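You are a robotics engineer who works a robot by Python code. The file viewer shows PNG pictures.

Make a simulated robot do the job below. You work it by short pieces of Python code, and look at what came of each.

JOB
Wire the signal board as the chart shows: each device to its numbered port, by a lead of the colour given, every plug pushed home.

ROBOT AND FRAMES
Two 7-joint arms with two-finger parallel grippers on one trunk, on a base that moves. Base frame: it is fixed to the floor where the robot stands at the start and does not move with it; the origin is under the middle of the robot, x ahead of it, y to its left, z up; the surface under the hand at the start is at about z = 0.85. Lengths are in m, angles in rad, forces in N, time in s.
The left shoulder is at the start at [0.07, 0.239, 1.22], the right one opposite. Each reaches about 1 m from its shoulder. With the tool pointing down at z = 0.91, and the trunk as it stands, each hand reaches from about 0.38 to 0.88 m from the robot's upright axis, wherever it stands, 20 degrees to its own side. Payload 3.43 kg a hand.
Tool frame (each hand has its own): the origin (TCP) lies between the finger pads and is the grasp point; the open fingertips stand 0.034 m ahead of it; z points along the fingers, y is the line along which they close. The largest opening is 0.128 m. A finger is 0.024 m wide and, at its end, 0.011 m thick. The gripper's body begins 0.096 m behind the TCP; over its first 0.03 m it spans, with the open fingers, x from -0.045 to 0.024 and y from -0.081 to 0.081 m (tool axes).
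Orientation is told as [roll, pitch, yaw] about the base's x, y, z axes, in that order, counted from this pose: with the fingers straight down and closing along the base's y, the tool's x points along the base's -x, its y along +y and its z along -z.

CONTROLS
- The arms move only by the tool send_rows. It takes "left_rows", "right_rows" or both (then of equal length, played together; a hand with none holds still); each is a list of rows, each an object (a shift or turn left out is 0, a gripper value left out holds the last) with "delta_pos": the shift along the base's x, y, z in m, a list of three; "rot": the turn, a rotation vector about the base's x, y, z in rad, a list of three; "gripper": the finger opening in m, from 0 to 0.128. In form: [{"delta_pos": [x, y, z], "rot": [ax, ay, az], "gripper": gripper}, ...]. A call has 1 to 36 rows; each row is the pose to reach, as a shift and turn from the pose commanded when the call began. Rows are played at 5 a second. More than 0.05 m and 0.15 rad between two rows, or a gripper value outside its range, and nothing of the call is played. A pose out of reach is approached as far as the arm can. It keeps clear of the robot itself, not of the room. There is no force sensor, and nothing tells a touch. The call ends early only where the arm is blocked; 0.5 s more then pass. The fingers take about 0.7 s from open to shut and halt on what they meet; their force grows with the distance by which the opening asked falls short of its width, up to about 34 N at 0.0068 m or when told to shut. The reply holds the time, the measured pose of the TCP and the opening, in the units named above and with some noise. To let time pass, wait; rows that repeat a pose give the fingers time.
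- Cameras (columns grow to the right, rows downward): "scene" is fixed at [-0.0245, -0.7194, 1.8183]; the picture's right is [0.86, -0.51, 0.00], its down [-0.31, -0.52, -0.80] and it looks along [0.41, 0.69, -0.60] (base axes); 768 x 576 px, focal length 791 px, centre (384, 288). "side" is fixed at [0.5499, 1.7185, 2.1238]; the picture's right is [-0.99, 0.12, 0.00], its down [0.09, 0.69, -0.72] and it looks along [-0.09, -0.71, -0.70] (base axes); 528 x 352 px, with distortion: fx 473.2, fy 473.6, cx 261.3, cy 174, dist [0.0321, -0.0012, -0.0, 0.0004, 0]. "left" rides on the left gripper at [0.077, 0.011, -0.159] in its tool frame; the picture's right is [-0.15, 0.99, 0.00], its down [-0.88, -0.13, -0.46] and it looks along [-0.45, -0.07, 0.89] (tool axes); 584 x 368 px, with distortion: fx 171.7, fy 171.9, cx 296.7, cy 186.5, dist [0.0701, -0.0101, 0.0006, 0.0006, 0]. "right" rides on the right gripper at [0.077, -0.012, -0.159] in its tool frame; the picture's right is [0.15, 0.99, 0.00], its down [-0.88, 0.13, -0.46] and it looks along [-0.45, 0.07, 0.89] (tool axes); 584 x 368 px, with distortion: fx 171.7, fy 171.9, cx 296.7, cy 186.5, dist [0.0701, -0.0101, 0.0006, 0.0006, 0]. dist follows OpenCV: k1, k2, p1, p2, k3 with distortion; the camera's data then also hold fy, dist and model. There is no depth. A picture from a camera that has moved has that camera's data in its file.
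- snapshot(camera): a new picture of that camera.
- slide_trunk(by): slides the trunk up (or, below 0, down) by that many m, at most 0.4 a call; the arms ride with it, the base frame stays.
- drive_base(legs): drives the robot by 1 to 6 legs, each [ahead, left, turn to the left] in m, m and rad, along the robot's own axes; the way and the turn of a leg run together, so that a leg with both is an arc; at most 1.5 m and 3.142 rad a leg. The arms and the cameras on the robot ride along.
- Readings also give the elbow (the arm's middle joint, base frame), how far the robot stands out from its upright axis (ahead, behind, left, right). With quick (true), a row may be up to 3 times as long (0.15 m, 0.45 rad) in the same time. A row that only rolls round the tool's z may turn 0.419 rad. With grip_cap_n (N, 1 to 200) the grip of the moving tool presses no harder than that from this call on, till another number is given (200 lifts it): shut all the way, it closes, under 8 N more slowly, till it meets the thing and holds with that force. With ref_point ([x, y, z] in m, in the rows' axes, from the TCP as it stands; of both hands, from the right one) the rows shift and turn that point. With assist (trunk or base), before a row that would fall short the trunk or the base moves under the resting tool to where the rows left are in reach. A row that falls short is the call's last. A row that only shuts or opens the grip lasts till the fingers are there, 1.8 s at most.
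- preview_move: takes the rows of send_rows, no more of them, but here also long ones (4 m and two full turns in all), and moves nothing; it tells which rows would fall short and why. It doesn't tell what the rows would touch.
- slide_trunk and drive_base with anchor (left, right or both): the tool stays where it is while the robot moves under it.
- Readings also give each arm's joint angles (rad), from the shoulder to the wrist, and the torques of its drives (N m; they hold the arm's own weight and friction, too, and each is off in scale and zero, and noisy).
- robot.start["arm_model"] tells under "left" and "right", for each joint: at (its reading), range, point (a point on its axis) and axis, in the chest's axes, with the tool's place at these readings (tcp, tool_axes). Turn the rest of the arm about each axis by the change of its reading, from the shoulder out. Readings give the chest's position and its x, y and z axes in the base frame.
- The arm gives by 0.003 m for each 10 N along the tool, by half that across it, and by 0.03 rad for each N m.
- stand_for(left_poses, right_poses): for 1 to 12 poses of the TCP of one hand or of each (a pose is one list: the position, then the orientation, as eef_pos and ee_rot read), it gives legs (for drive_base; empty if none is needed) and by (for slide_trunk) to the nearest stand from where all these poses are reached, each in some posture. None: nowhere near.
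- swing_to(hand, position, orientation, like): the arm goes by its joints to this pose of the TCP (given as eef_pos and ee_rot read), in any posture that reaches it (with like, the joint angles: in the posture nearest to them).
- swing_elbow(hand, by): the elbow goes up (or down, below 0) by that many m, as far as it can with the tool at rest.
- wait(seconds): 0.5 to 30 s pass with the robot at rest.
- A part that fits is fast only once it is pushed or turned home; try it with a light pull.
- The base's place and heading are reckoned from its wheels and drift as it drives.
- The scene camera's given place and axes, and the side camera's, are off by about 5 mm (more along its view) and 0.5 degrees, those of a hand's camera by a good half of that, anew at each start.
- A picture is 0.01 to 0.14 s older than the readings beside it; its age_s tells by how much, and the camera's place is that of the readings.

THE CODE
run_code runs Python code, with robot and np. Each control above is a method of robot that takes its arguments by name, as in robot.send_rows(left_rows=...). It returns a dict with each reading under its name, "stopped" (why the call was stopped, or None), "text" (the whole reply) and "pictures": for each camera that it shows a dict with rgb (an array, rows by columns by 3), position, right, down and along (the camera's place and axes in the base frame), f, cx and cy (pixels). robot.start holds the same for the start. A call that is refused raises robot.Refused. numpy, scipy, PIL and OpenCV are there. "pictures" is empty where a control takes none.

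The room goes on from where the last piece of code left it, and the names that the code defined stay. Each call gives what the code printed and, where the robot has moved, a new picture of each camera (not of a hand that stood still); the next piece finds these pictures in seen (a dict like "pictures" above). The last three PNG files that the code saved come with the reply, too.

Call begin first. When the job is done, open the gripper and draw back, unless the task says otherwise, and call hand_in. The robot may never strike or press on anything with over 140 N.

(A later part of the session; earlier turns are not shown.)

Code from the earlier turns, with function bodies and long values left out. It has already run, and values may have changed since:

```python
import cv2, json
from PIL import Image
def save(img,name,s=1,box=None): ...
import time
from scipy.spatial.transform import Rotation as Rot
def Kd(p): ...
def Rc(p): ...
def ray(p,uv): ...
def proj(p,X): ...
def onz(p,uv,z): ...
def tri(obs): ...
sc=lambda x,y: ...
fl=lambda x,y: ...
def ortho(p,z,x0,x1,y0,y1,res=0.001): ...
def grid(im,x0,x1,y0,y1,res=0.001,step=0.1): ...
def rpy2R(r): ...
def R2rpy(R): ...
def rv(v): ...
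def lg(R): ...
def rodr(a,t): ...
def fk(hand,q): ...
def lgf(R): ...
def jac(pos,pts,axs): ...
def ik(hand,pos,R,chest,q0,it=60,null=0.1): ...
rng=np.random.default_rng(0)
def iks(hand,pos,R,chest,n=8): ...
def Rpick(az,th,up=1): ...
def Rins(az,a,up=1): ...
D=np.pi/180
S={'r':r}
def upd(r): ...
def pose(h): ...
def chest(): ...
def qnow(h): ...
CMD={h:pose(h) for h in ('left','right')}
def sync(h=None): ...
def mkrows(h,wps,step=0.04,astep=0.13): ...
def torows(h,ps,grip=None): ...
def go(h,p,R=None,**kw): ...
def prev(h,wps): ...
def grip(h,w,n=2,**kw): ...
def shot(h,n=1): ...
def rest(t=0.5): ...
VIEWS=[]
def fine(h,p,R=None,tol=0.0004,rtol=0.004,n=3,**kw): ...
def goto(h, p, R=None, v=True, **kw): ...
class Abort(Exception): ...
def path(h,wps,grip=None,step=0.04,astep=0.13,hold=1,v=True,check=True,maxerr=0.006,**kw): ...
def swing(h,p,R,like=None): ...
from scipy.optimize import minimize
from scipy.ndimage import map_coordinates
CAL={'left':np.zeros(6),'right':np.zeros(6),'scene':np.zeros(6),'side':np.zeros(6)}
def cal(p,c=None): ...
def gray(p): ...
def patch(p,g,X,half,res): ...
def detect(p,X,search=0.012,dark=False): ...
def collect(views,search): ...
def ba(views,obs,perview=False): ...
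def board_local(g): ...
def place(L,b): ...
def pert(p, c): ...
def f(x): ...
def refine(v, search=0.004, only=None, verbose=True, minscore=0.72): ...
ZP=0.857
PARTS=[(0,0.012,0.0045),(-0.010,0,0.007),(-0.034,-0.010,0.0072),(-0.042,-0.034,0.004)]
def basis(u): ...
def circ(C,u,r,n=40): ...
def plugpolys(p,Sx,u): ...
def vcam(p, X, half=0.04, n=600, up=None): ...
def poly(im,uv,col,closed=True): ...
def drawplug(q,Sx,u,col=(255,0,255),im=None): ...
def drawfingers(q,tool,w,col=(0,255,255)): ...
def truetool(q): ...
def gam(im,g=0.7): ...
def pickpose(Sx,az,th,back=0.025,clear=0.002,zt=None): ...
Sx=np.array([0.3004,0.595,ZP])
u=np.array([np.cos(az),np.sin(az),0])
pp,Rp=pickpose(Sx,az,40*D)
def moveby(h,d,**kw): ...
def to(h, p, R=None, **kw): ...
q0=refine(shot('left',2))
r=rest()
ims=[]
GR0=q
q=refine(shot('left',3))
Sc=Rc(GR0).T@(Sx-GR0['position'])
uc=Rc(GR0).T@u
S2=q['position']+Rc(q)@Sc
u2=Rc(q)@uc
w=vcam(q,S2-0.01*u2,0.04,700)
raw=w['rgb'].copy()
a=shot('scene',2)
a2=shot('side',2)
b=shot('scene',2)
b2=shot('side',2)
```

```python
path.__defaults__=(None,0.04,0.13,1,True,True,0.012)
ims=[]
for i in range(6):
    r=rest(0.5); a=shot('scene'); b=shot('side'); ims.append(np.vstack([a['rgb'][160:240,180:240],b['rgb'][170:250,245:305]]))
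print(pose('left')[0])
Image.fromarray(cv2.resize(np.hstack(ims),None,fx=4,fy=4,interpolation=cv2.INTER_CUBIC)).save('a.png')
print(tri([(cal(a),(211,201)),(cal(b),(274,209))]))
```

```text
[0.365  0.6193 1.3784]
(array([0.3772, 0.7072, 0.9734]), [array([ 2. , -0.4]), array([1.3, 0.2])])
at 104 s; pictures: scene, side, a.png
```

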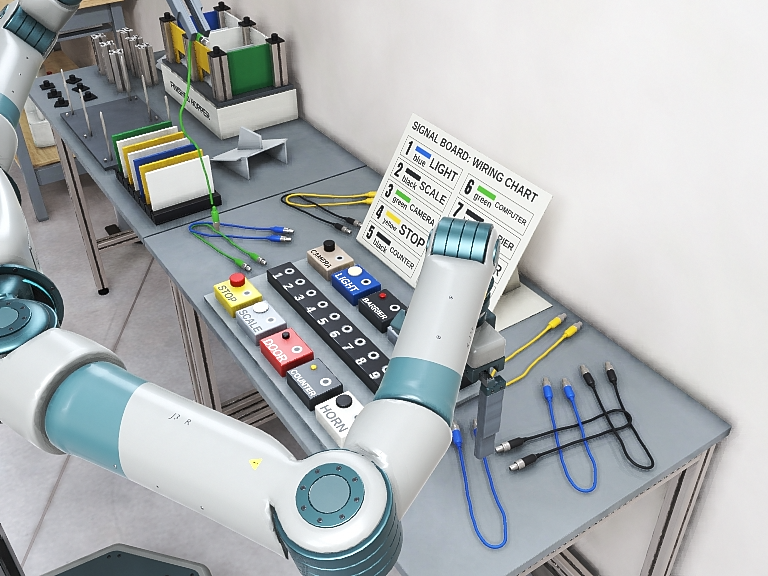

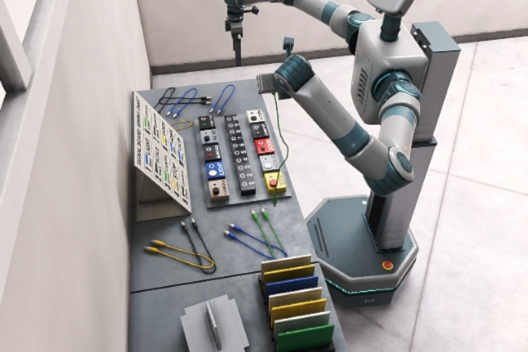

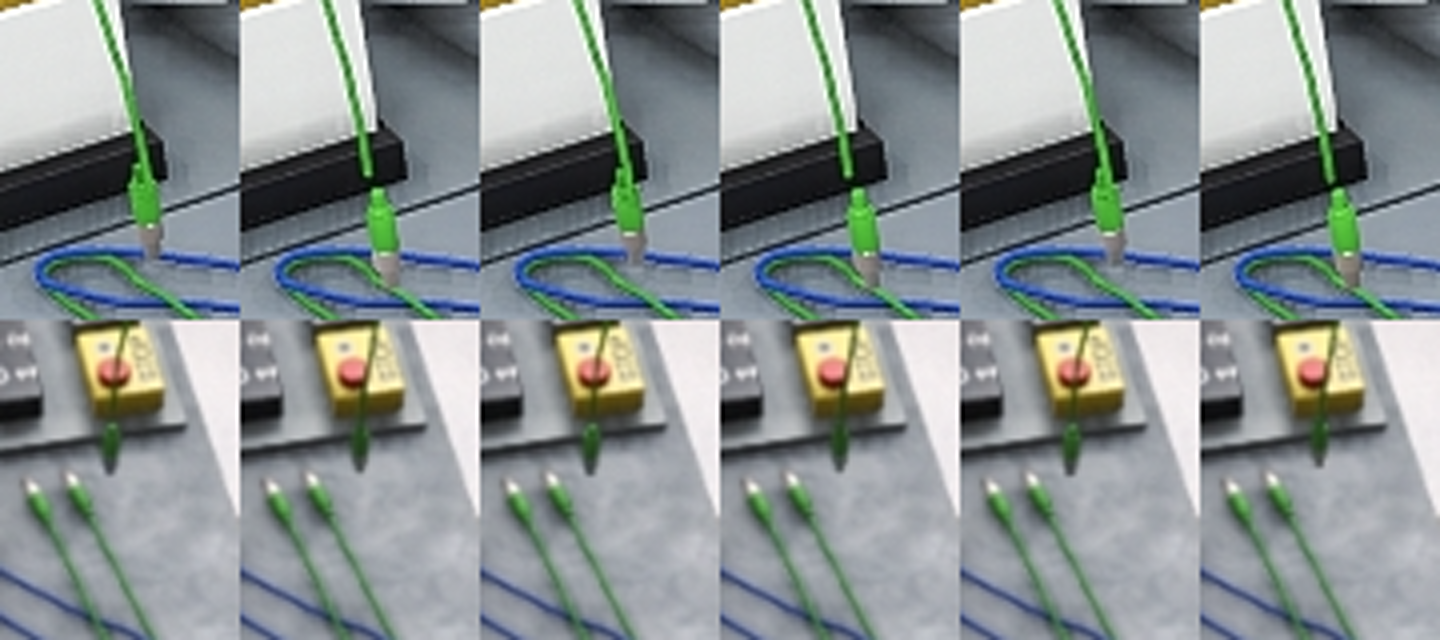

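```python
def smooth(h,p,R=None,n=24,**kw):
    p0,Ra=CMD[h];R=Ra if R is None else R;w=lg(R@Ra.T);p=np.array(p,float)
    t=np.arange(1,n+1)/n;s=t-np.sin(2*np.pi*t)/(2*np.pi)
    tx=prev(h,[(p,R)])
    if 'every row is in reach' not in tx: raise Abort(tx)
    return path(h,[(p0+(p-p0)*k,rv(w*k)@Ra) for k in s],step=0.05,astep=0.15,check=False,**kw)
smooth('left',(0.42,0.50,1.45),n=18)
smooth('left',(0.44,0.26,1.45),n=24)
Rg=Rins(60*D,35*D)
Bg=np.array([0.452,0.335,1.035])
go('right',(0.42,0.0,1.08),Rins(30*D,20*D))
go('right',Bg-0.09*np.array([np.cos(60*D),np.sin(60*D),0])+[0,0,0.02],Rg,grip=0.05)
ims=[]
t0=time.time()
for k in range(3):
    for i in range(4):
        r=rest(0.5); a=shot('right'); ims.append(a['rgb'][::-1,::-1][140:260,230:350])
    rest(10)
print(time.time()-t0)
Image.fromarray(cv2.resize(np.vstack([np.hstack(ims[i:i+4]) for i in (0,4,8)]),None,fx=3,fy=3,interpolation=cv2.INTER_CUBIC)).save('a.png')
```

```text
left at [0.4135 0.5011 1.4526] err mm [-6.5  1.1  2.6] rot [0. 0. 0.] w 0.0123 q [ 2.01  0.88 -1.17  1.53  2.38 -1.54  2.68]
left at [0.433  0.2622 1.4531] err mm [-7.   2.2  3.1] rot [ 0.    -0.001  0.002] w 0.0123 q [ 2.05  0.48 -1.26  1.52  2.23 -1.24  2.91]
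right at [0.4227 0.0001 1.0803] err mm [2.7 0.1 0.3] rot [-0.002 -0.001 -0.005] w 0.1278 q [ 1.47  1.08 -1.22  2.17  1.49 -1.51  0.55]
right at [0.4096 0.2614 1.0568] err mm [2.6 4.3 1.8] rot [-0.004 -0.001 -0.003] w 0.0499 q [ 1.39  0.65 -1.29  2.22  1.26 -1.26  0.51]
34.56981873512268
at 158 s; pictures: scene, right, left, side, a.png
```

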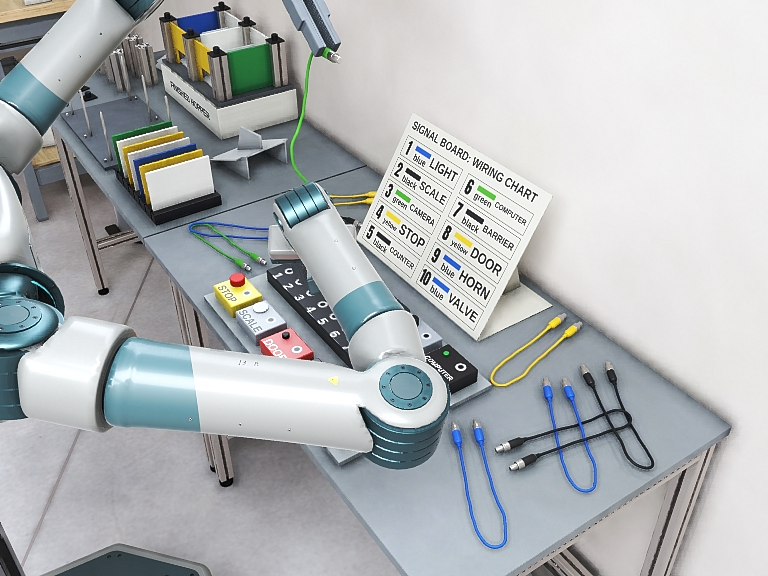

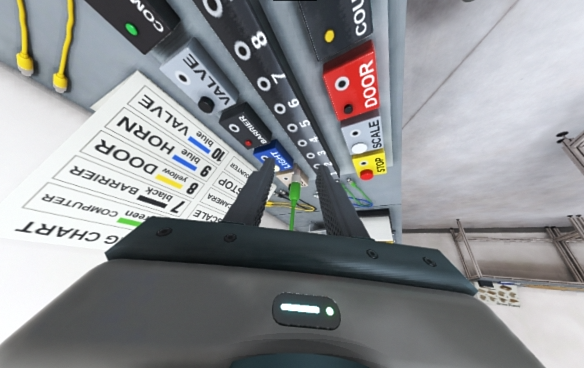

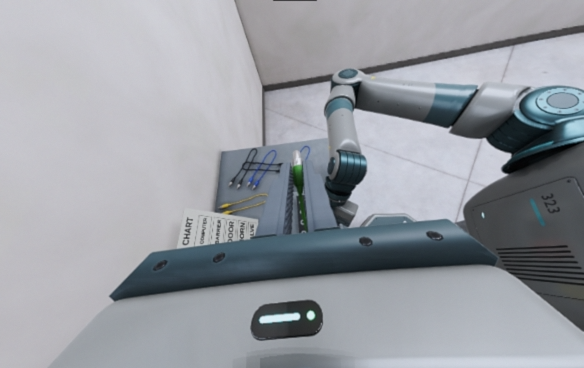

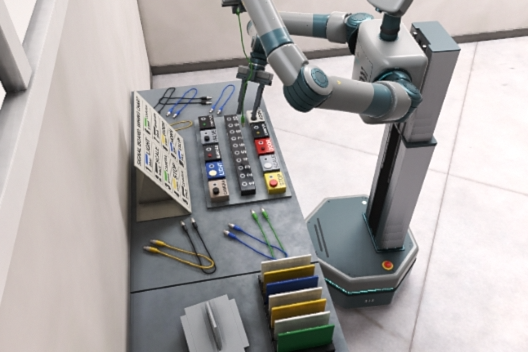

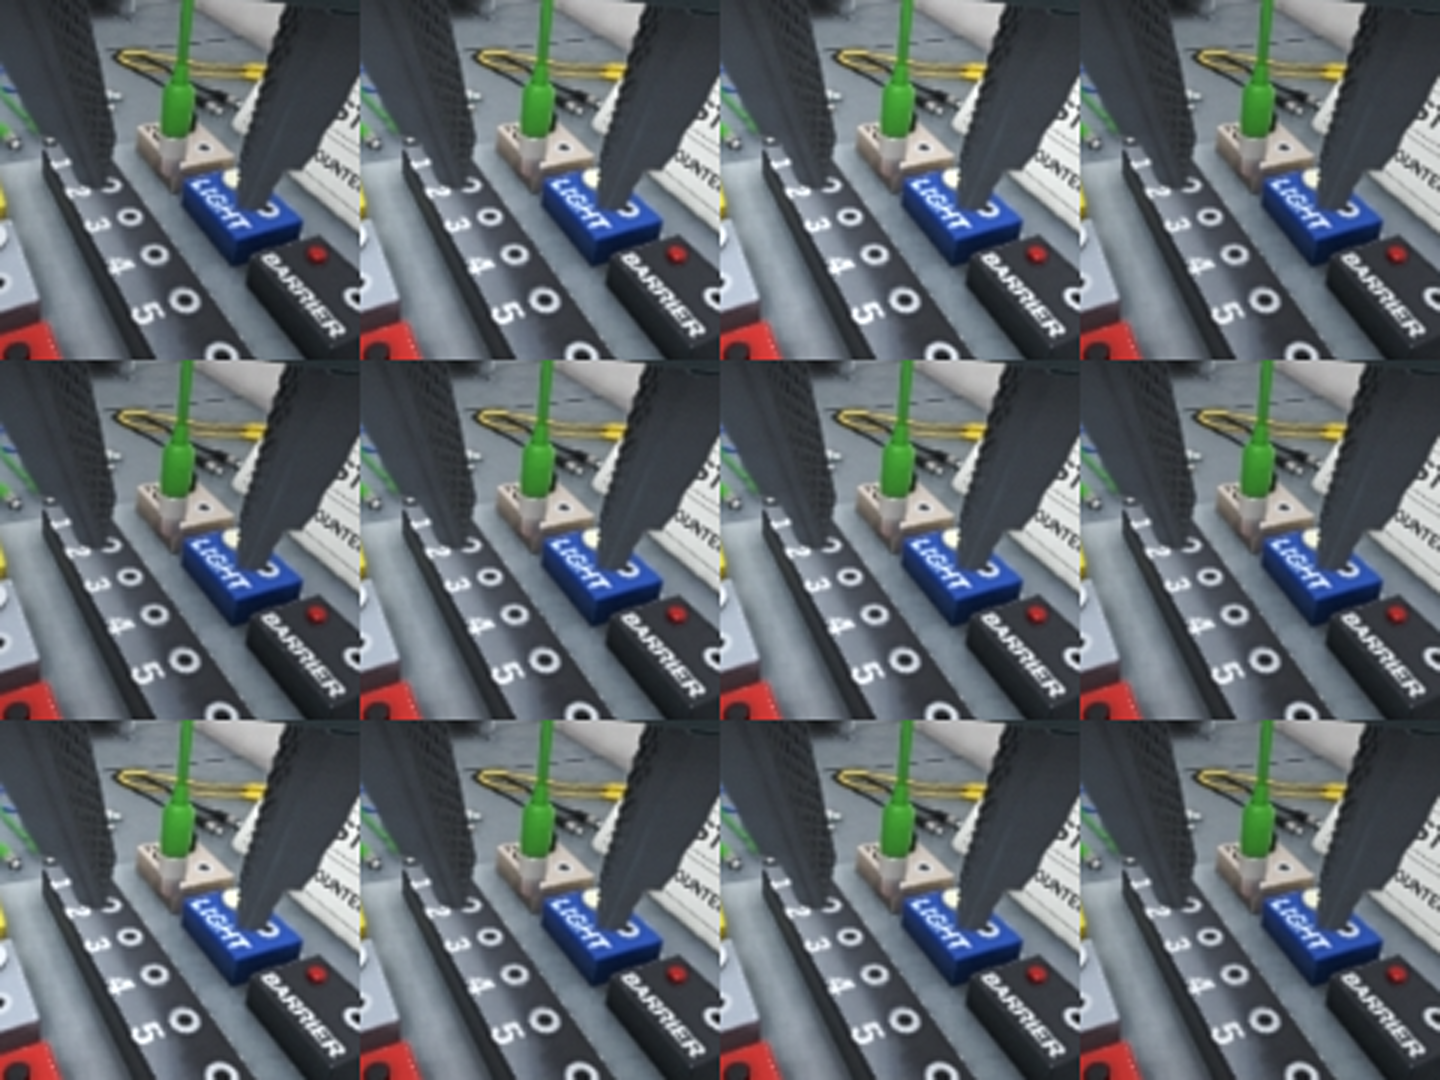

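```python
def fingerboxes(tool,w):
    p,R=tool;out=[]
    for s in (1,-1):
        for z0,z1,t,hw in ((0.0,0.034,0.011,0.012),(-0.1,0.0,0.02,0.012)):
            out.append((p,R,np.array([-hw,min(s*w/2,s*(w/2+t)),z0]),np.array([hw,max(s*w/2,s*(w/2+t)),z1])))
    out.append((p,R,np.array([-0.045,-0.081,-0.15]),np.array([0.024,0.081,-0.096])))
    return out
def occluded(o,X,boxes,m=0.0015):
    occ=np.zeros(len(X),bool)
    for p,R,lo,hi in boxes:
        a=(o-p)@R;b=(X-p)@R;d=b-a;d[np.abs(d)<1e-9]=1e-9
        t0=(lo-m-a)/d;t1=(hi+m-a)/d
        tn=np.minimum(t0,t1).max(1);tf=np.maximum(t0,t1).min(1)
        occ|=(tn<tf)&(tn<1)&(tf>0)
    return occ
def contour(o,Sx,u,parts=None):
    # 3D contour points, tangents and weights of a plug seen from o
    parts=parts or PARTS
    v=o-Sx;ax=v@u;vp=v-ax*u;dist=np.linalg.norm(vp);e1=vp/dist;e2=np.cross(u,e1)
    X=[];T=[];W=[]
    for k,(s0,s1,r) in enumerate(parts):
        n=[6,5,14,4][k]; ss=np.linspace(s0+0.001,s1-0.001,n); c=r/dist;sn=np.sqrt(1-c*c)
        for sg in (1,-1):
            X.append(Sx+np.outer(ss,u)+r*(c*e1+sg*sn*e2));T.append(np.tile(u,(n,1)));W.append(np.full(n,[.6,.6,1,.7][k]))
    def arc(s,r,side,n,w,lim=1.0):
        t=np.linspace(-lim,lim,n);X.append(Sx+s*u+r*(side*np.outer(np.cos(t),e1)+np.outer(np.sin(t),e2)));T.append(-side*np.outer(np.sin(t),e1)+np.outer(np.cos(t),e2));W.append(np.full(n,w))
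    arc(parts[2][1],parts[1][2],1,9,1.5)
    arc(parts[0][1],parts[0][2],1 if ax<0 else -1,5,0.6,0.8)
    return np.concatenate(X),np.concatenate(T),np.concatenate(W)
def gradf(p):
    im=cv2.GaussianBlur(np.sqrt(p['rgb'].astype(np.float32)/255)*255,(0,0),0.5)
    return np.concatenate([cv2.Sobel(im,cv2.CV_32F,1,0,ksize=1),cv2.Sobel(im,cv2.CV_32F,0,1,ksize=1)],2)/2
from scipy.ndimage import spline_filter
def prepg(p):
    if 'G' not in p:
        g=gradf(p); p['G']=[spline_filter(g[...,i],3,output=np.float32) for i in range(6)]
    return p['G']
def escore(p,Sx,u,mask=None,parts=None):
    X,T,W=contour(np.array(p['position']),Sx,u,parts)
    uv=proj(p,np.r_[X,X+T*1e-4]);n=len(X);t=uv[n:]-uv[:n];t/=np.linalg.norm(t,axis=1,keepdims=True)+1e-12;uv=uv[:n]
    g=np.array([map_coordinates(G,[uv[:,1],uv[:,0]],order=3,prefilter=False,mode='nearest') for G in prepg(p)])
    gn=g[:3]*(-t[:,1])+g[3:]*t[:,0];gt=g[:3]*t[:,0]+g[3:]*t[:,1]
    s=np.sqrt((gn**2).sum(0)+4)**0.6-0.3*np.sqrt((gt**2).sum(0)+4)**0.6
    if mask is not None: W=W*mask
    return (s*W).sum()
def fitplug(views,S0,u0,free='xyzab',boxes=(),search=0.0,shifts=None,parts=None,nrand=150):
    S0=np.array(S0,float);u0,a,b=basis(u0);shifts=shifts or [np.zeros(3)]*len(views)
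    idx=['xyzab'.index(c) for c in free]
    def un(x):
        f=np.zeros(5);f[idx]=x;u=u0+(f[3]*a+f[4]*b)*0.04;u/=np.linalg.norm(u)
        return S0-0.015*u0+f[:3]*1e-3+0.015*u,u
    def masks(x):
        Sx,u=un(x);return [~occluded(np.array(p['position']),contour(np.array(p['position']),Sx+sh,u,parts)[0],boxes) for p,sh in zip(views,shifts)]
    x=np.zeros(len(idx));M=masks(x)
    def cost(x):
        Sx,u=un(x);return -sum(escore(p,Sx+sh,u,m,parts) for p,m,sh in zip(views,M,shifts))
    cands=[x]
    if search:
        sc_=np.array([search*1e3 if i<3 else 2.0 for i in idx]);xs=rng.uniform(-1,1,(nrand,len(idx)))*sc_
        cs=[cost(k) for k in xs];cands+=[xs[i] for i in np.argsort(cs)[:3]]
    best=min((minimize(cost,c,method='BFGS',options=dict(eps=0.02,maxiter=25,gtol=0.05)) for c in cands),key=lambda o:o.fun)
    M=masks(best.x);best=minimize(cost,best.x,method='BFGS',options=dict(eps=0.02,maxiter=25,gtol=0.05))
    Sx,u=un(best.x);return Sx,u,-best.fun
def showplug(views,Sx,u,name='a.png',half=0.04,n=450,shifts=None,fingers=False):
    top=[];bot=[]
    for i,p in enumerate(views):
        s=Sx+(shifts[i] if shifts else 0)
        w=vcam(p,s-0.012*u,half,n,up=-u if abs(u[2])>0.7 else None);top.append(w['rgb'].copy());drawplug(w,s,u)
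        if fingers and 'tool' in p: drawfingers(w,truetool(p),p['w'])
        bot.append(w['rgb'])
    Image.fromarray(gam(np.vstack([np.hstack(top),np.hstack(bot)]),0.8)).save(name)
def hv(az): return np.array([np.cos(az),np.sin(az),0])
HV=[];LP=[]
def hview():
    rest(1.0);q=refine(shot('right',2));HV.append(q);LP.append(pose('left')[0]);return q
q=hview()
B0,_=tri([(q,(296,191)),(cal(shot('side')),(246,121))]);print(B0,_)
for a_ in (100,30):
    smooth('right',Bg-0.06*hv(a_*D)+[0,0,0.02],Rins(a_*D,35*D),n=10,grip=0.08);hview()
print(LP)
showplug(HV,Bg-[0,0,0.022],np.array([0,0,-1.]),half=0.06)
```

```text
refine ['p3', 'p5', 'p6', 'p7', 'p8', 'SCALE', 'BARRIER', 'DOOR', 'VALVE'] c [ 0.4  0.4 -0.1  0.4  0.3  1. ] max e 0.14
[0.4328 0.313  1.0364] [array([ 1.2, -0.3]), array([-0.4, -0.1])]
right at [0.4661 0.2772 1.0554] err mm [3.7 1.3 0.4] rot [-0.004 -0.001 -0.005] w 0.0799 q [ 1.38  0.53 -1.24  1.73  1.77 -1.32 -0.6 ]
refine ['p2', 'p3', 'p4', 'p5', 'p6', 'p7', 'SCALE', 'DOOR', 'COUNTER'] c [ 0.6  0.2 -1.6 -0.1 -0.  -0.4] max e 0.11
right at [0.4025 0.306  1.056 ] err mm [2.5 1.  1. ] rot [-0.002 -0.001 -0.003] w 0.0799 q [ 1.43  0.4  -1.36  2.28  0.98 -1.6   1.26]
refine ['p1', 'p2', 'p3', 'p4', 'p5', 'p6', 'p7', 'p8', 'p9', 'p10', 'STOP', 'SCALE', 'VALVE', 'COMPUTER'] c [-0.2 -0.4 -0.1 -0.3  2.  -0.8] max e 0.16
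[array([0.4331, 0.2645, 1.4521]), array([0.4331, 0.2646, 1.452 ]), array([0.4322, 0.2645, 1.452 ])]
at 167 s; pictures: scene, right, side, a.png
```

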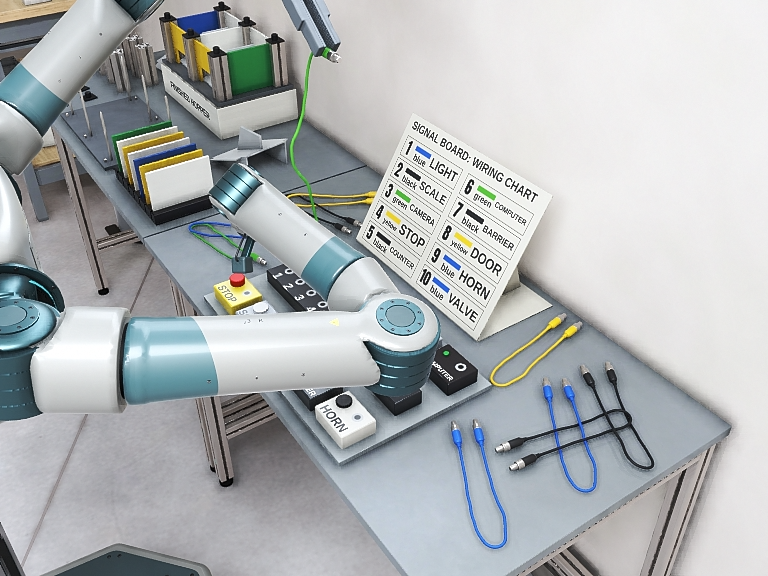

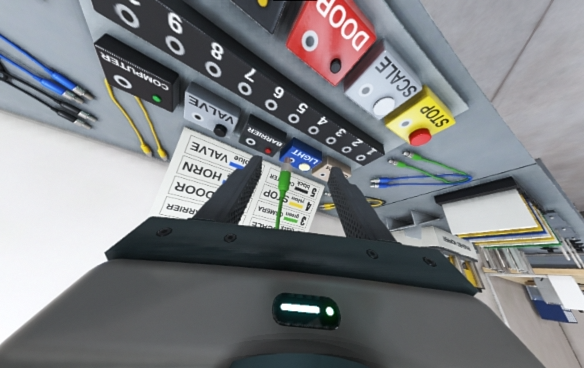

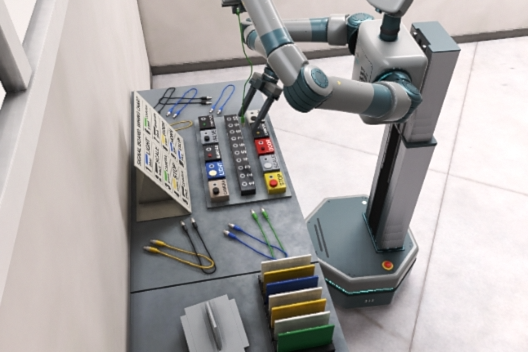

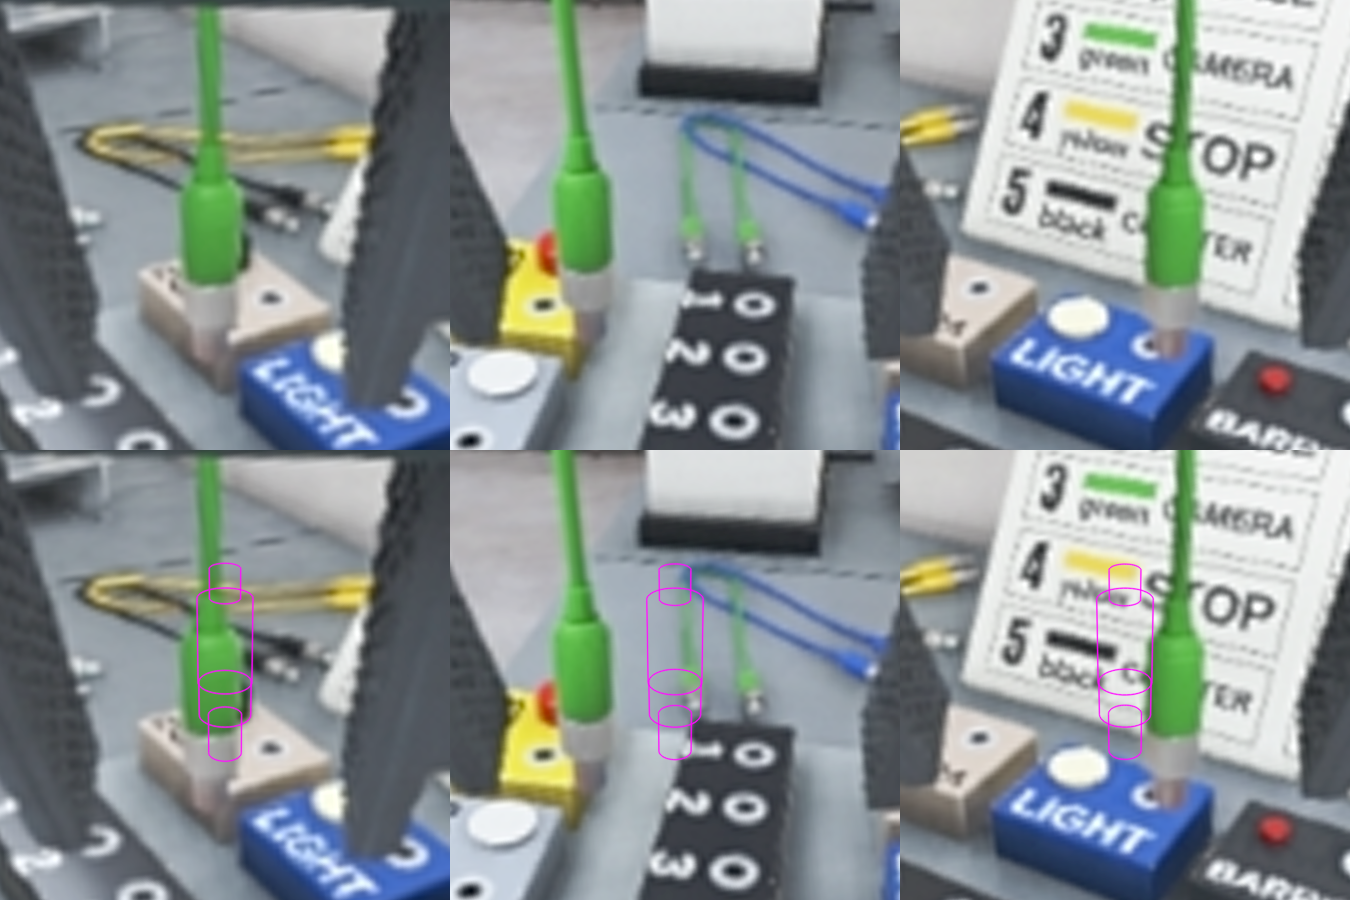

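```python
def colormap(p,col):
    im=cv2.GaussianBlur(p['rgb'].astype(np.float32),(0,0),0.7);r,g,b=im[...,0],im[...,1],im[...,2];s=r+g+b+30
    if col=='green': c=(g-np.maximum(r,b))/s/0.15
    elif col=='blue': c=(b-np.maximum(r,g))/s/0.15
    elif col=='yellow': c=(np.minimum(r,g)-b)/s/0.15
    else: c=(85-im.max(2))/35
    return np.clip(c,0,1)
def coarse(views,col,S0,u,half=(0.04,0.04,0.04),step=0.002):
    g=[np.arange(-h,h+1e-9,step) for h in half];G=np.stack(np.meshgrid(*g,indexing='ij'),-1).reshape(-1,3)+S0;tot=np.zeros(len(G))
    for p in views:
        c=colormap(p,col);e=np.cross(u,p['position']-S0);e/=np.linalg.norm(e)
        def smp(s,l):
            uv=proj(p,G+s*u+l*e);return map_coordinates(c,[uv[:,1],uv[:,0]],order=1,mode='nearest')
        tot+=sum(smp(s,l) for s in (-0.016,-0.030) for l in (-0.004,0.004))/4-0.5*(smp(-0.022,0.011)+smp(-0.022,-0.011))*0.6-0.4*(smp(-0.005,0)+smp(0.004,0))
    i=tot.argmax();return G[i],tot[i]/len(views)
DN=np.array([0,0,-1.])
t0=time.time()
B0,s_=coarse(HV,'green',Bg-[0,0,0.022],DN);print(B0,s_)
sh=[l-LP[-1] for l in LP]
Bs,Bu,s_=fitplug(HV,B0,DN,search=0.002,shifts=sh,nrand=60);print(Bs,Bu,s_,time.time()-t0)
showplug(HV,Bs,Bu,half=0.035,n=550,shifts=sh)
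for pair in ((0,1),(0,2),(1,2)):
    print(fitplug([HV[i] for i in pair],Bs,Bu,shifts=[sh[i] for i in pair]))
```

```text
[0.436 0.311 1.011] 0.9940711061159769
[0.4347 0.3108 1.0169] [ 0.0062  0.042  -0.9991] 1428.2432733652963 6.3599326610565186
(array([0.4345, 0.3107, 1.0168]), array([ 0.0006,  0.0411, -0.9992]), np.float64(911.7330375521028))
(array([0.4355, 0.3113, 1.0168]), array([ 0.0306,  0.0537, -0.9981]), np.float64(957.7680362431627))
(array([0.4345, 0.3108, 1.017 ]), array([-0.0013,  0.0482, -0.9988]), np.float64(995.1037219404498))
at 167 s; pictures: a.png
```

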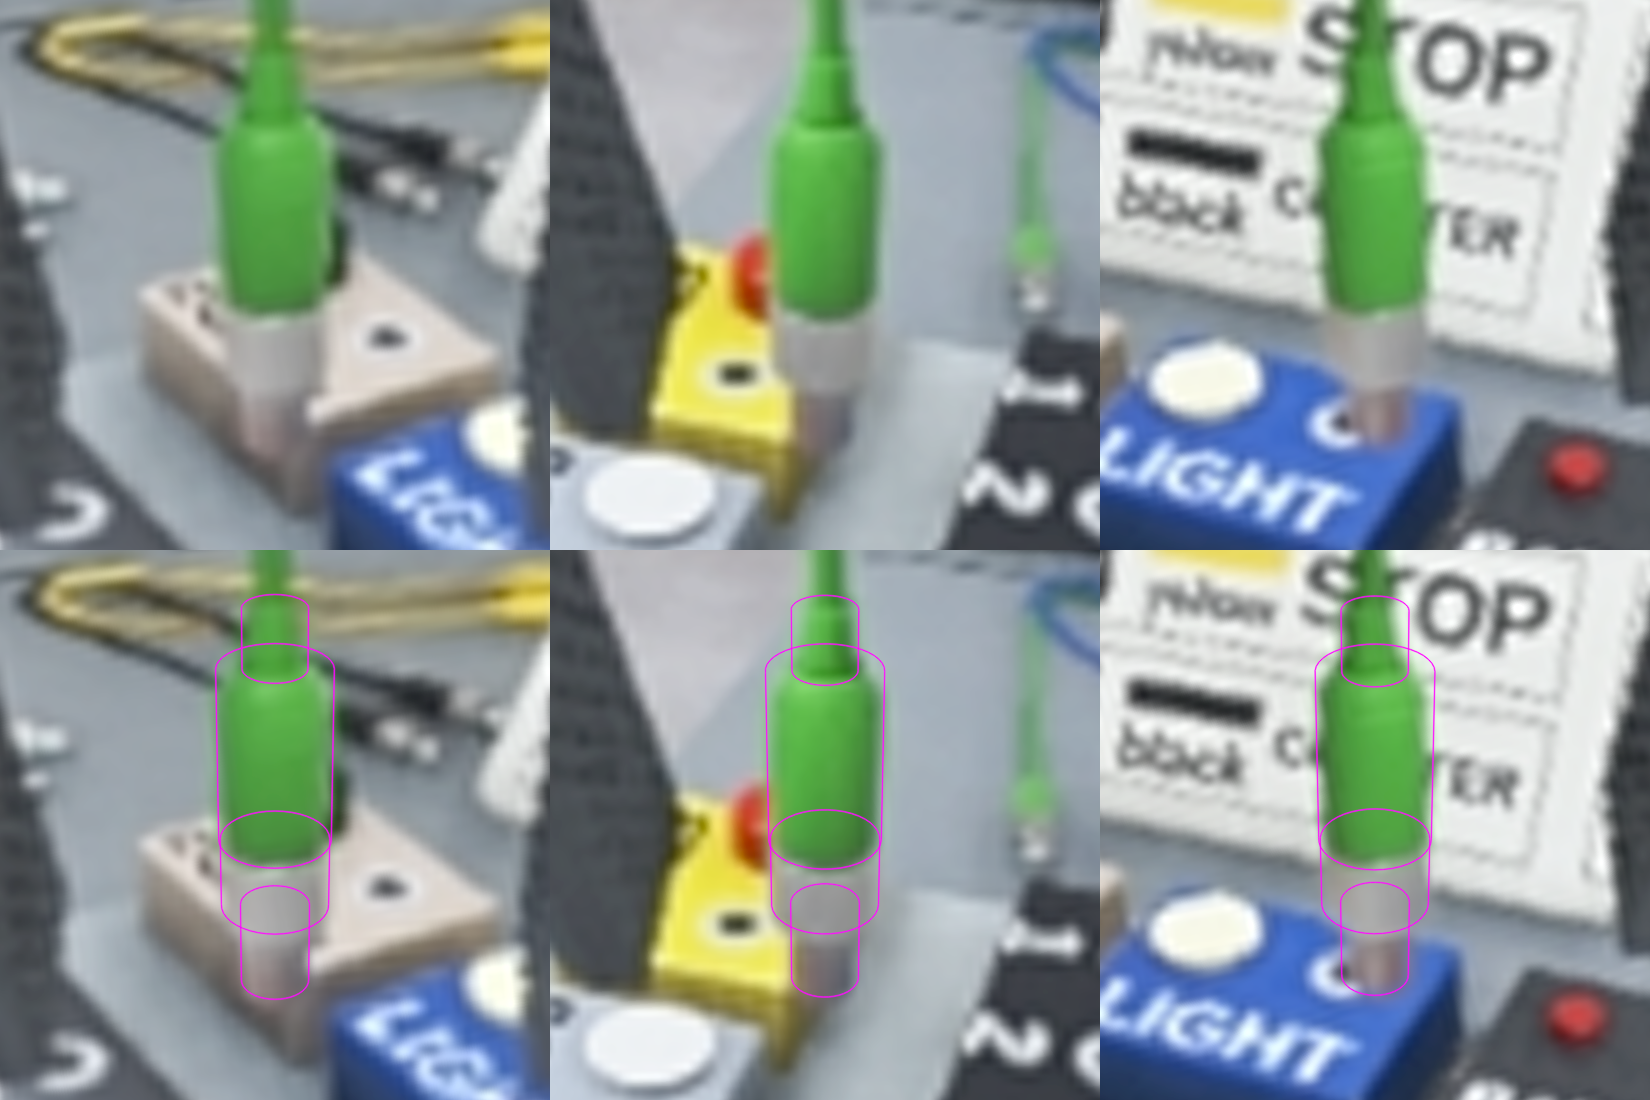

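```python
def mk(d): return [(0,d[0],d[1]),(-d[2],0,d[3]),(-d[4],-d[2],d[5]),(-0.042,-0.034,d[6])]
d0=np.array([.012,.004,.010,.0065,.031,.0069,.0034])
o=minimize(lambda d:-sum(escore(p,Bs+s,Bu,None,mk(d*1e-3)) for p,s in zip(HV,sh)),d0*1e3,method='BFGS',options=dict(eps=0.02));print(o.x)
PARTS[:]=mk(np.array([.012,.004,.010,.0066,.032,.0069,.0033]))
Bs,Bu,s_=fitplug(HV,Bs,Bu,shifts=sh);print(Bs,Bu,s_)
def align(a,b):
    c=np.cross(a,b);n=np.linalg.norm(c)
    return np.eye(3) if n<1e-9 else rv(c/n*np.arctan2(n,a@b))
def hanggrasp(Sx,u,az,a,zc=0.022,sc=0.026):
    R=align(DN,u)@Rins(az,a);return Sx-sc*u-R@np.array([0,0,zc]),R
pg,Rg=hanggrasp(Bs,Bu,60*D,35*D);print(pg)
smooth('right',pg-0.045*hv(60*D),Rg,n=8,grip=0.036)
smooth('right',pg,Rg,n=6);rest()
q=refine(shot('right',2));sft=pose('left')[0]-LP[-1];print('left shift',sft)
tt=truetool(q);print('tool err',tt[0]-pg-sft)
showplug([q],Bs+sft,Bu,half=0.04,n=600,fingers=True)
```

```text
[12.6934  5.065  10.0597  6.4751 28.6926  6.6709  3.2781]
[0.4346 0.3104 1.0168] [-0.0024  0.0144 -0.9999] 1508.874781312755
[0.4284 0.2988 1.0606]
right at [0.407  0.2624 1.0621] err mm [1.1 2.5 1.5] rot [-0.004 -0.001 -0.003] w 0.0361 q [ 1.43  0.66 -1.32  2.22  1.29 -1.22  0.52]
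right at [0.4316 0.3005 1.0609] err mm [3.2 1.7 0.3] rot [-0.005  0.002  0.001] w 0.0361 q [ 1.44  0.56 -1.33  2.12  1.27 -1.23  0.52]
refine ['p6', 'p7', 'STOP', 'SCALE', 'BARRIER', 'DOOR', 'VALVE'] c [-0.4  0.4 -0.2 -1.   1.4  1.3] max e 0.15
left shift [ 0.0008 -0.001  -0.0001]
tool err [ 0.0019  0.0035 -0.0004]
at 171 s; pictures: scene, right, side, a.png
```

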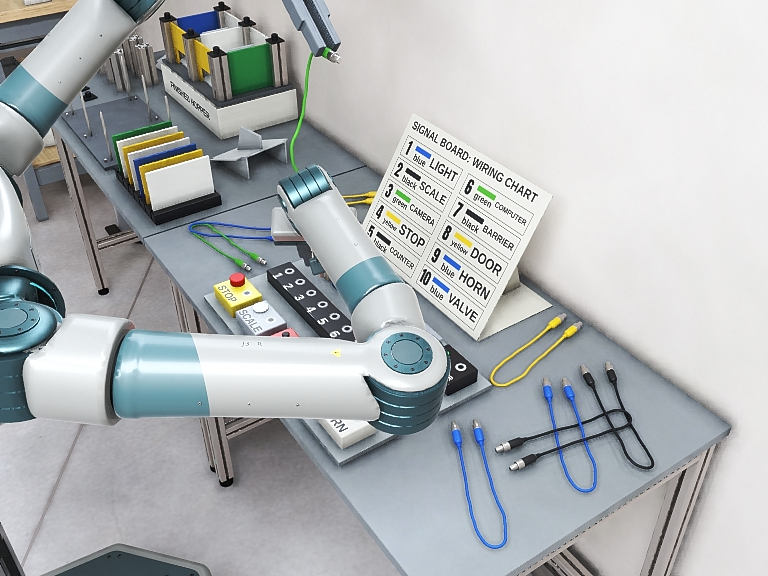

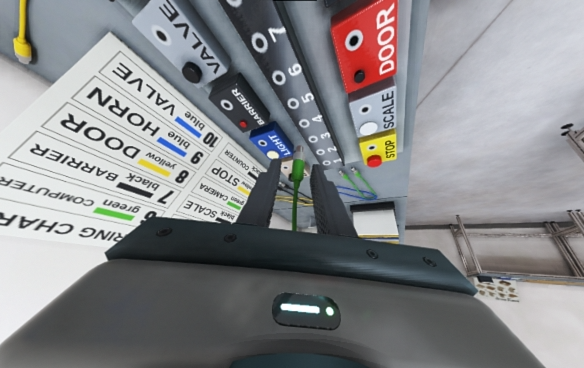

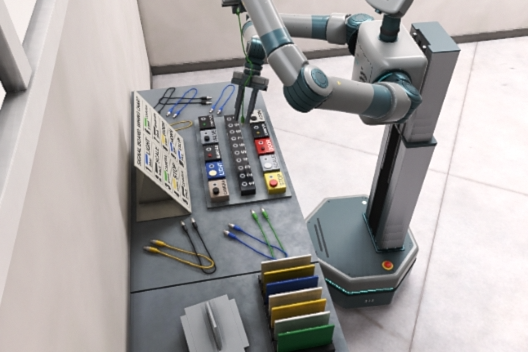

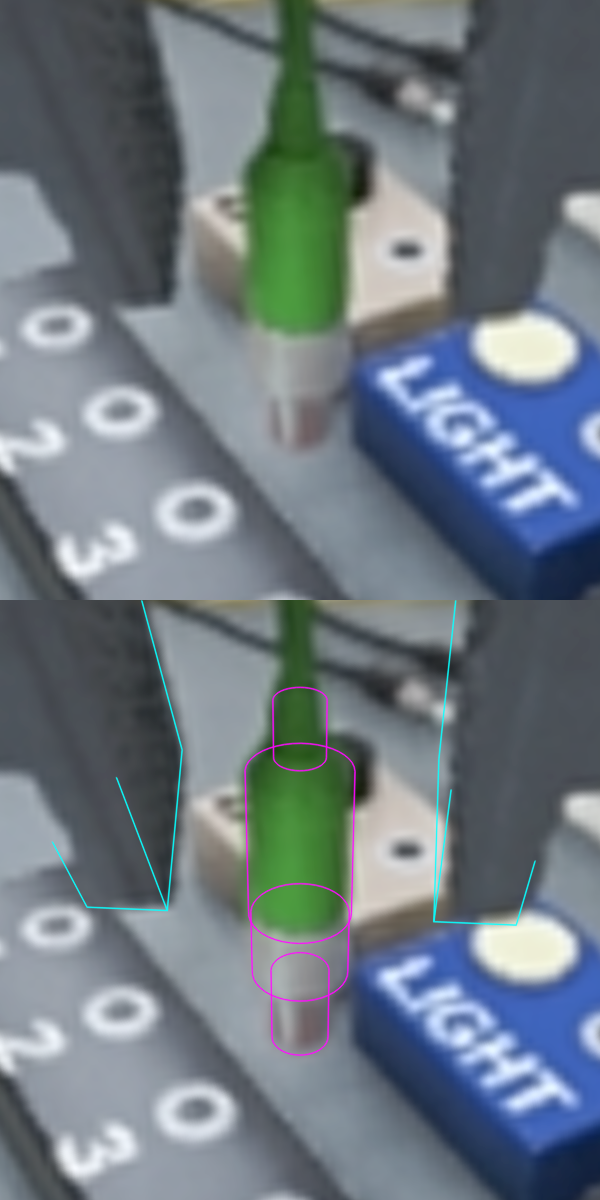

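```python
moveby('right',[-0.0030,-0.0027,0],step=0.002);rest(1.5)
q0=refine(shot('right',2));sft=pose('left')[0]-LP[-1]
S1,u1,s_=fitplug(HV+[q0],Bs+sft,Bu,shifts=[s-sft for s in sh]+[np.zeros(3)]);print(S1,u1)
tp,tR=truetool(q0);print('in tool',tR.T@(S1-tp),tR.T@u1)
r=upd(robot.send_rows(right_rows=[{'gripper':w} for w in (0.03,0.025,0.021,0.017,0.013,0.008,0.0,0.0)]));rest()
print(S['r']['right_width'])
q1=refine(shot('right',3));showplug([q0,q1],S1,u1,half=0.035,n=600,fingers=True)
```

```text
right at [0.428  0.2982 1.0609] err mm [2.6 2.1 0.3] rot [-0.005  0.    -0.002] w 0.0361 q [ 1.44  0.56 -1.33  2.13  1.26 -1.23  0.52]
refine ['p7', 'STOP', 'LIGHT', 'SCALE', 'BARRIER', 'DOOR', 'VALVE'] c [ 0.6 -0.3  0.7  0.3 -0.2  1.2] max e 0.18
[0.4352 0.3095 1.0171] [-0.0085  0.0152 -0.9998]
in tool [ 0.0151 -0.0003  0.0442] [0.5724 0.0076 0.8199]
0.0124
refine ['p6', 'p7', 'STOP', 'LIGHT', 'SCALE', 'BARRIER', 'DOOR', 'VALVE'] c [ 0.2 -0.9  0.7 -1.9 -1.   0.8] max e 0.18
at 177 s; pictures: scene, right, side, a.png
```

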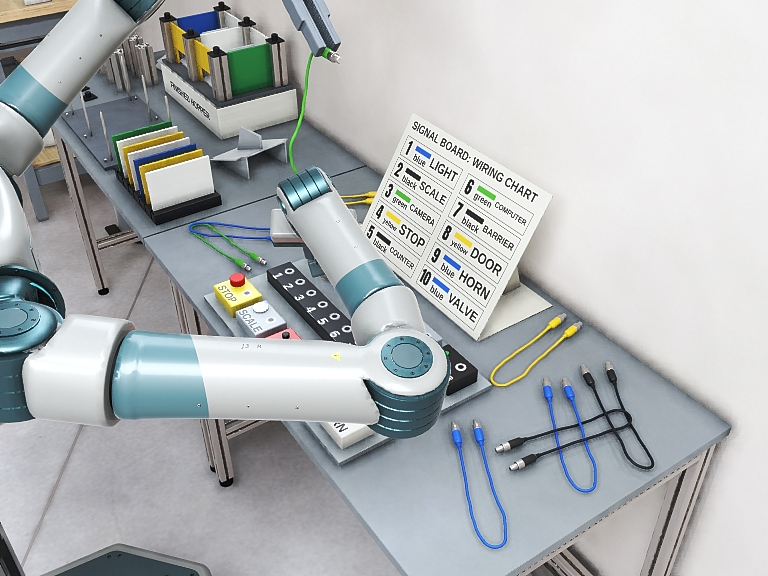

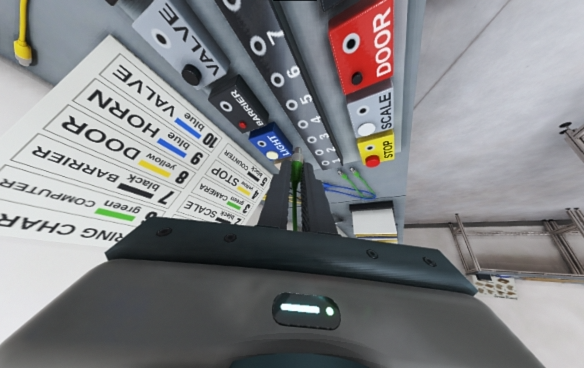

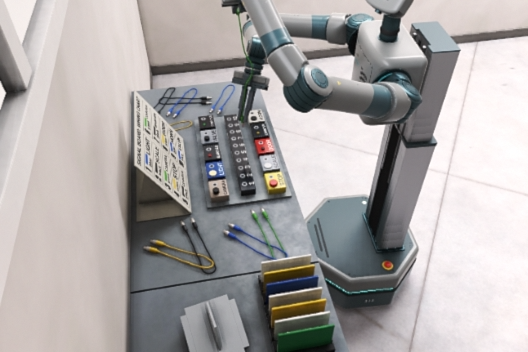

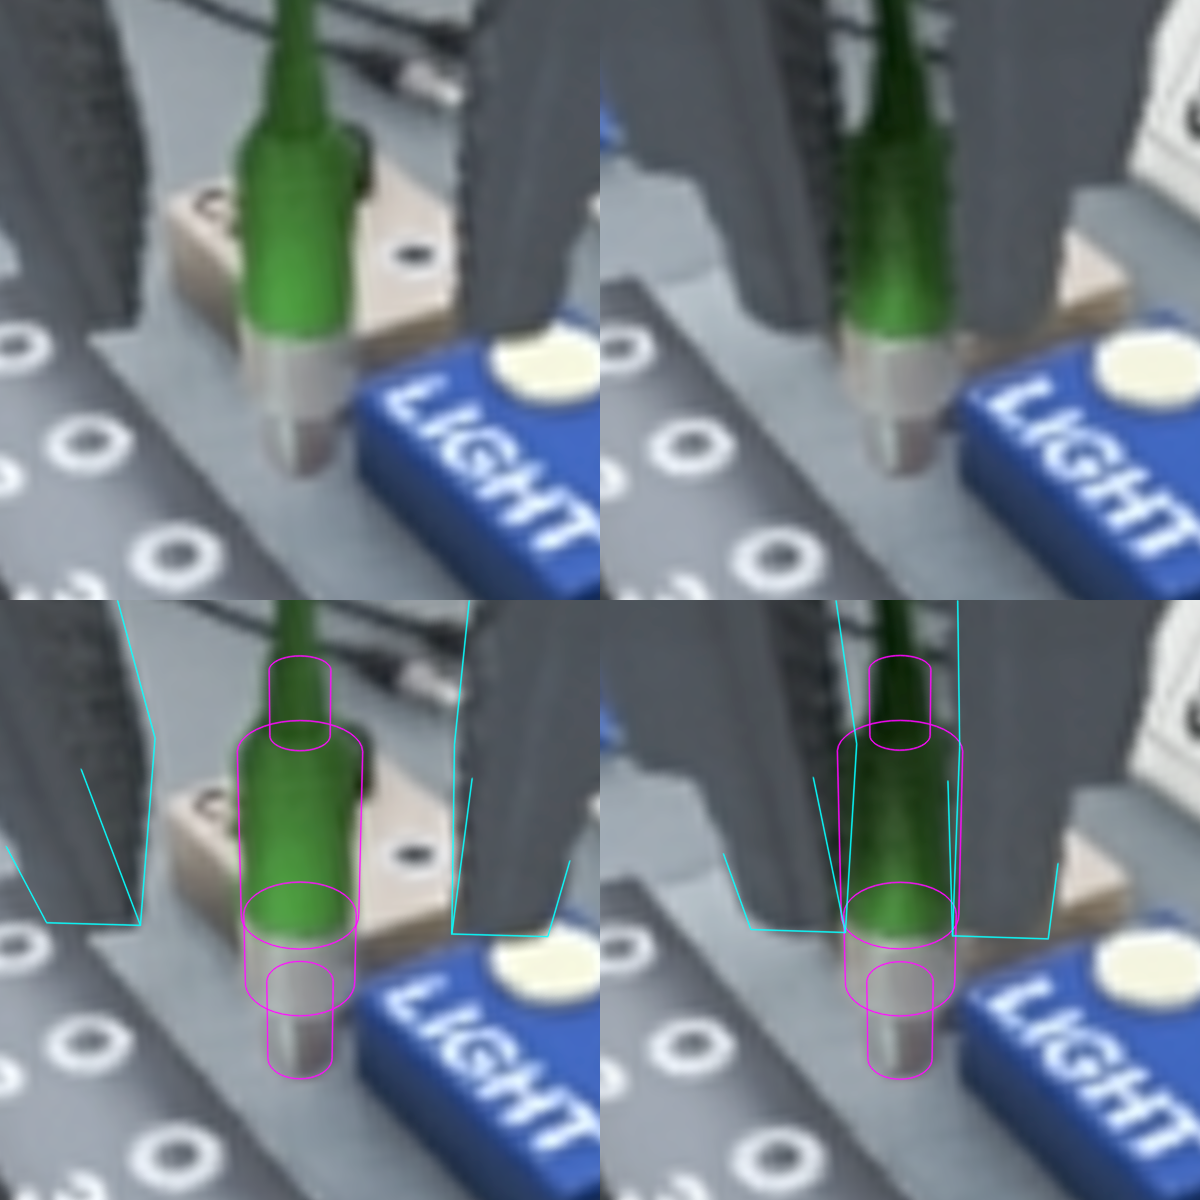

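```python
NOM={}
for h in ('left','right'):
    vs=[v for v in VIEWS if v['cam']==h]
    ts=np.array([v['tool'][1].T@(v['position']-v['tool'][0]) for v in vs]);Rs=Rot.from_matrix([v['tool'][1].T@Rc(v) for v in vs])
    NOM[h]=(np.median(ts,0),Rs.mean().as_matrix());print(h,NOM[h][0],ts.std(0))
def truetool(q):
    # tool pose from the (calibrated, refined) camera pose
    t,Rn=NOM[q['cam']];c=CAL[q['cam']];Rraw=Rc(q)@rv(c[3:]).T;praw=q['position']-Rraw@c[:3];R=Rraw@Rn.T
    return praw-R@t,R
def intool(q,Sx,u):
    p,R=truetool(q);return R.T@(Sx-p),R.T@u
def inworld(q,hold):
    p,R=truetool(q);return p+R@hold[0],R@hold[1]
HOLD={}
HOLD['right']=intool(q0,S1,u1);print(HOLD['right'])
Sa,ua,_=fitplug([GR0],np.array([0.3018,0.595,ZP]),np.array([np.cos(-85*D),np.sin(-85*D),0]),free='xy');print(Sa)
HOLD['left']=intool(GR0,Sa,ua);print(HOLD['left'])
Rl=CMD['left'][1]
wp=[((0.45,0.36,1.36),Rl@rv([0,0,60*D])),((0.46,0.42,1.27),Rl@rv([0,0,120*D])),((0.47,0.45,1.18),Rins(-80*D,40*D))]
path('left',wp,step=0.025,astep=0.12);rest()
save(shot('scene',2)['rgb'],'a.png',3,(200,60,520,400))
```

```text
left [ 0.0776  0.0122 -0.1586] [0.0007 0.0007 0.0011]
right [ 0.0771 -0.0118 -0.1582] [0.0007 0.0009 0.001 ]
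(array([0.0139, 0.0002, 0.0446]), array([0.5721, 0.0072, 0.8202]))
[0.3035 0.5961 0.857 ]
(array([ 0.0067, -0.0001,  0.0494]), array([ 0.6422, -0.0011,  0.7665]))
left at [0.4633 0.4539 1.1831] err mm [-6.7  3.9  3.1] rot [-0.001  0.005 -0.005] w 0.0123 q [ 1.33  0.81 -0.85  1.88  1.81 -1.48 -0.33]
at 184 s; pictures: scene, left, side, a.png
```

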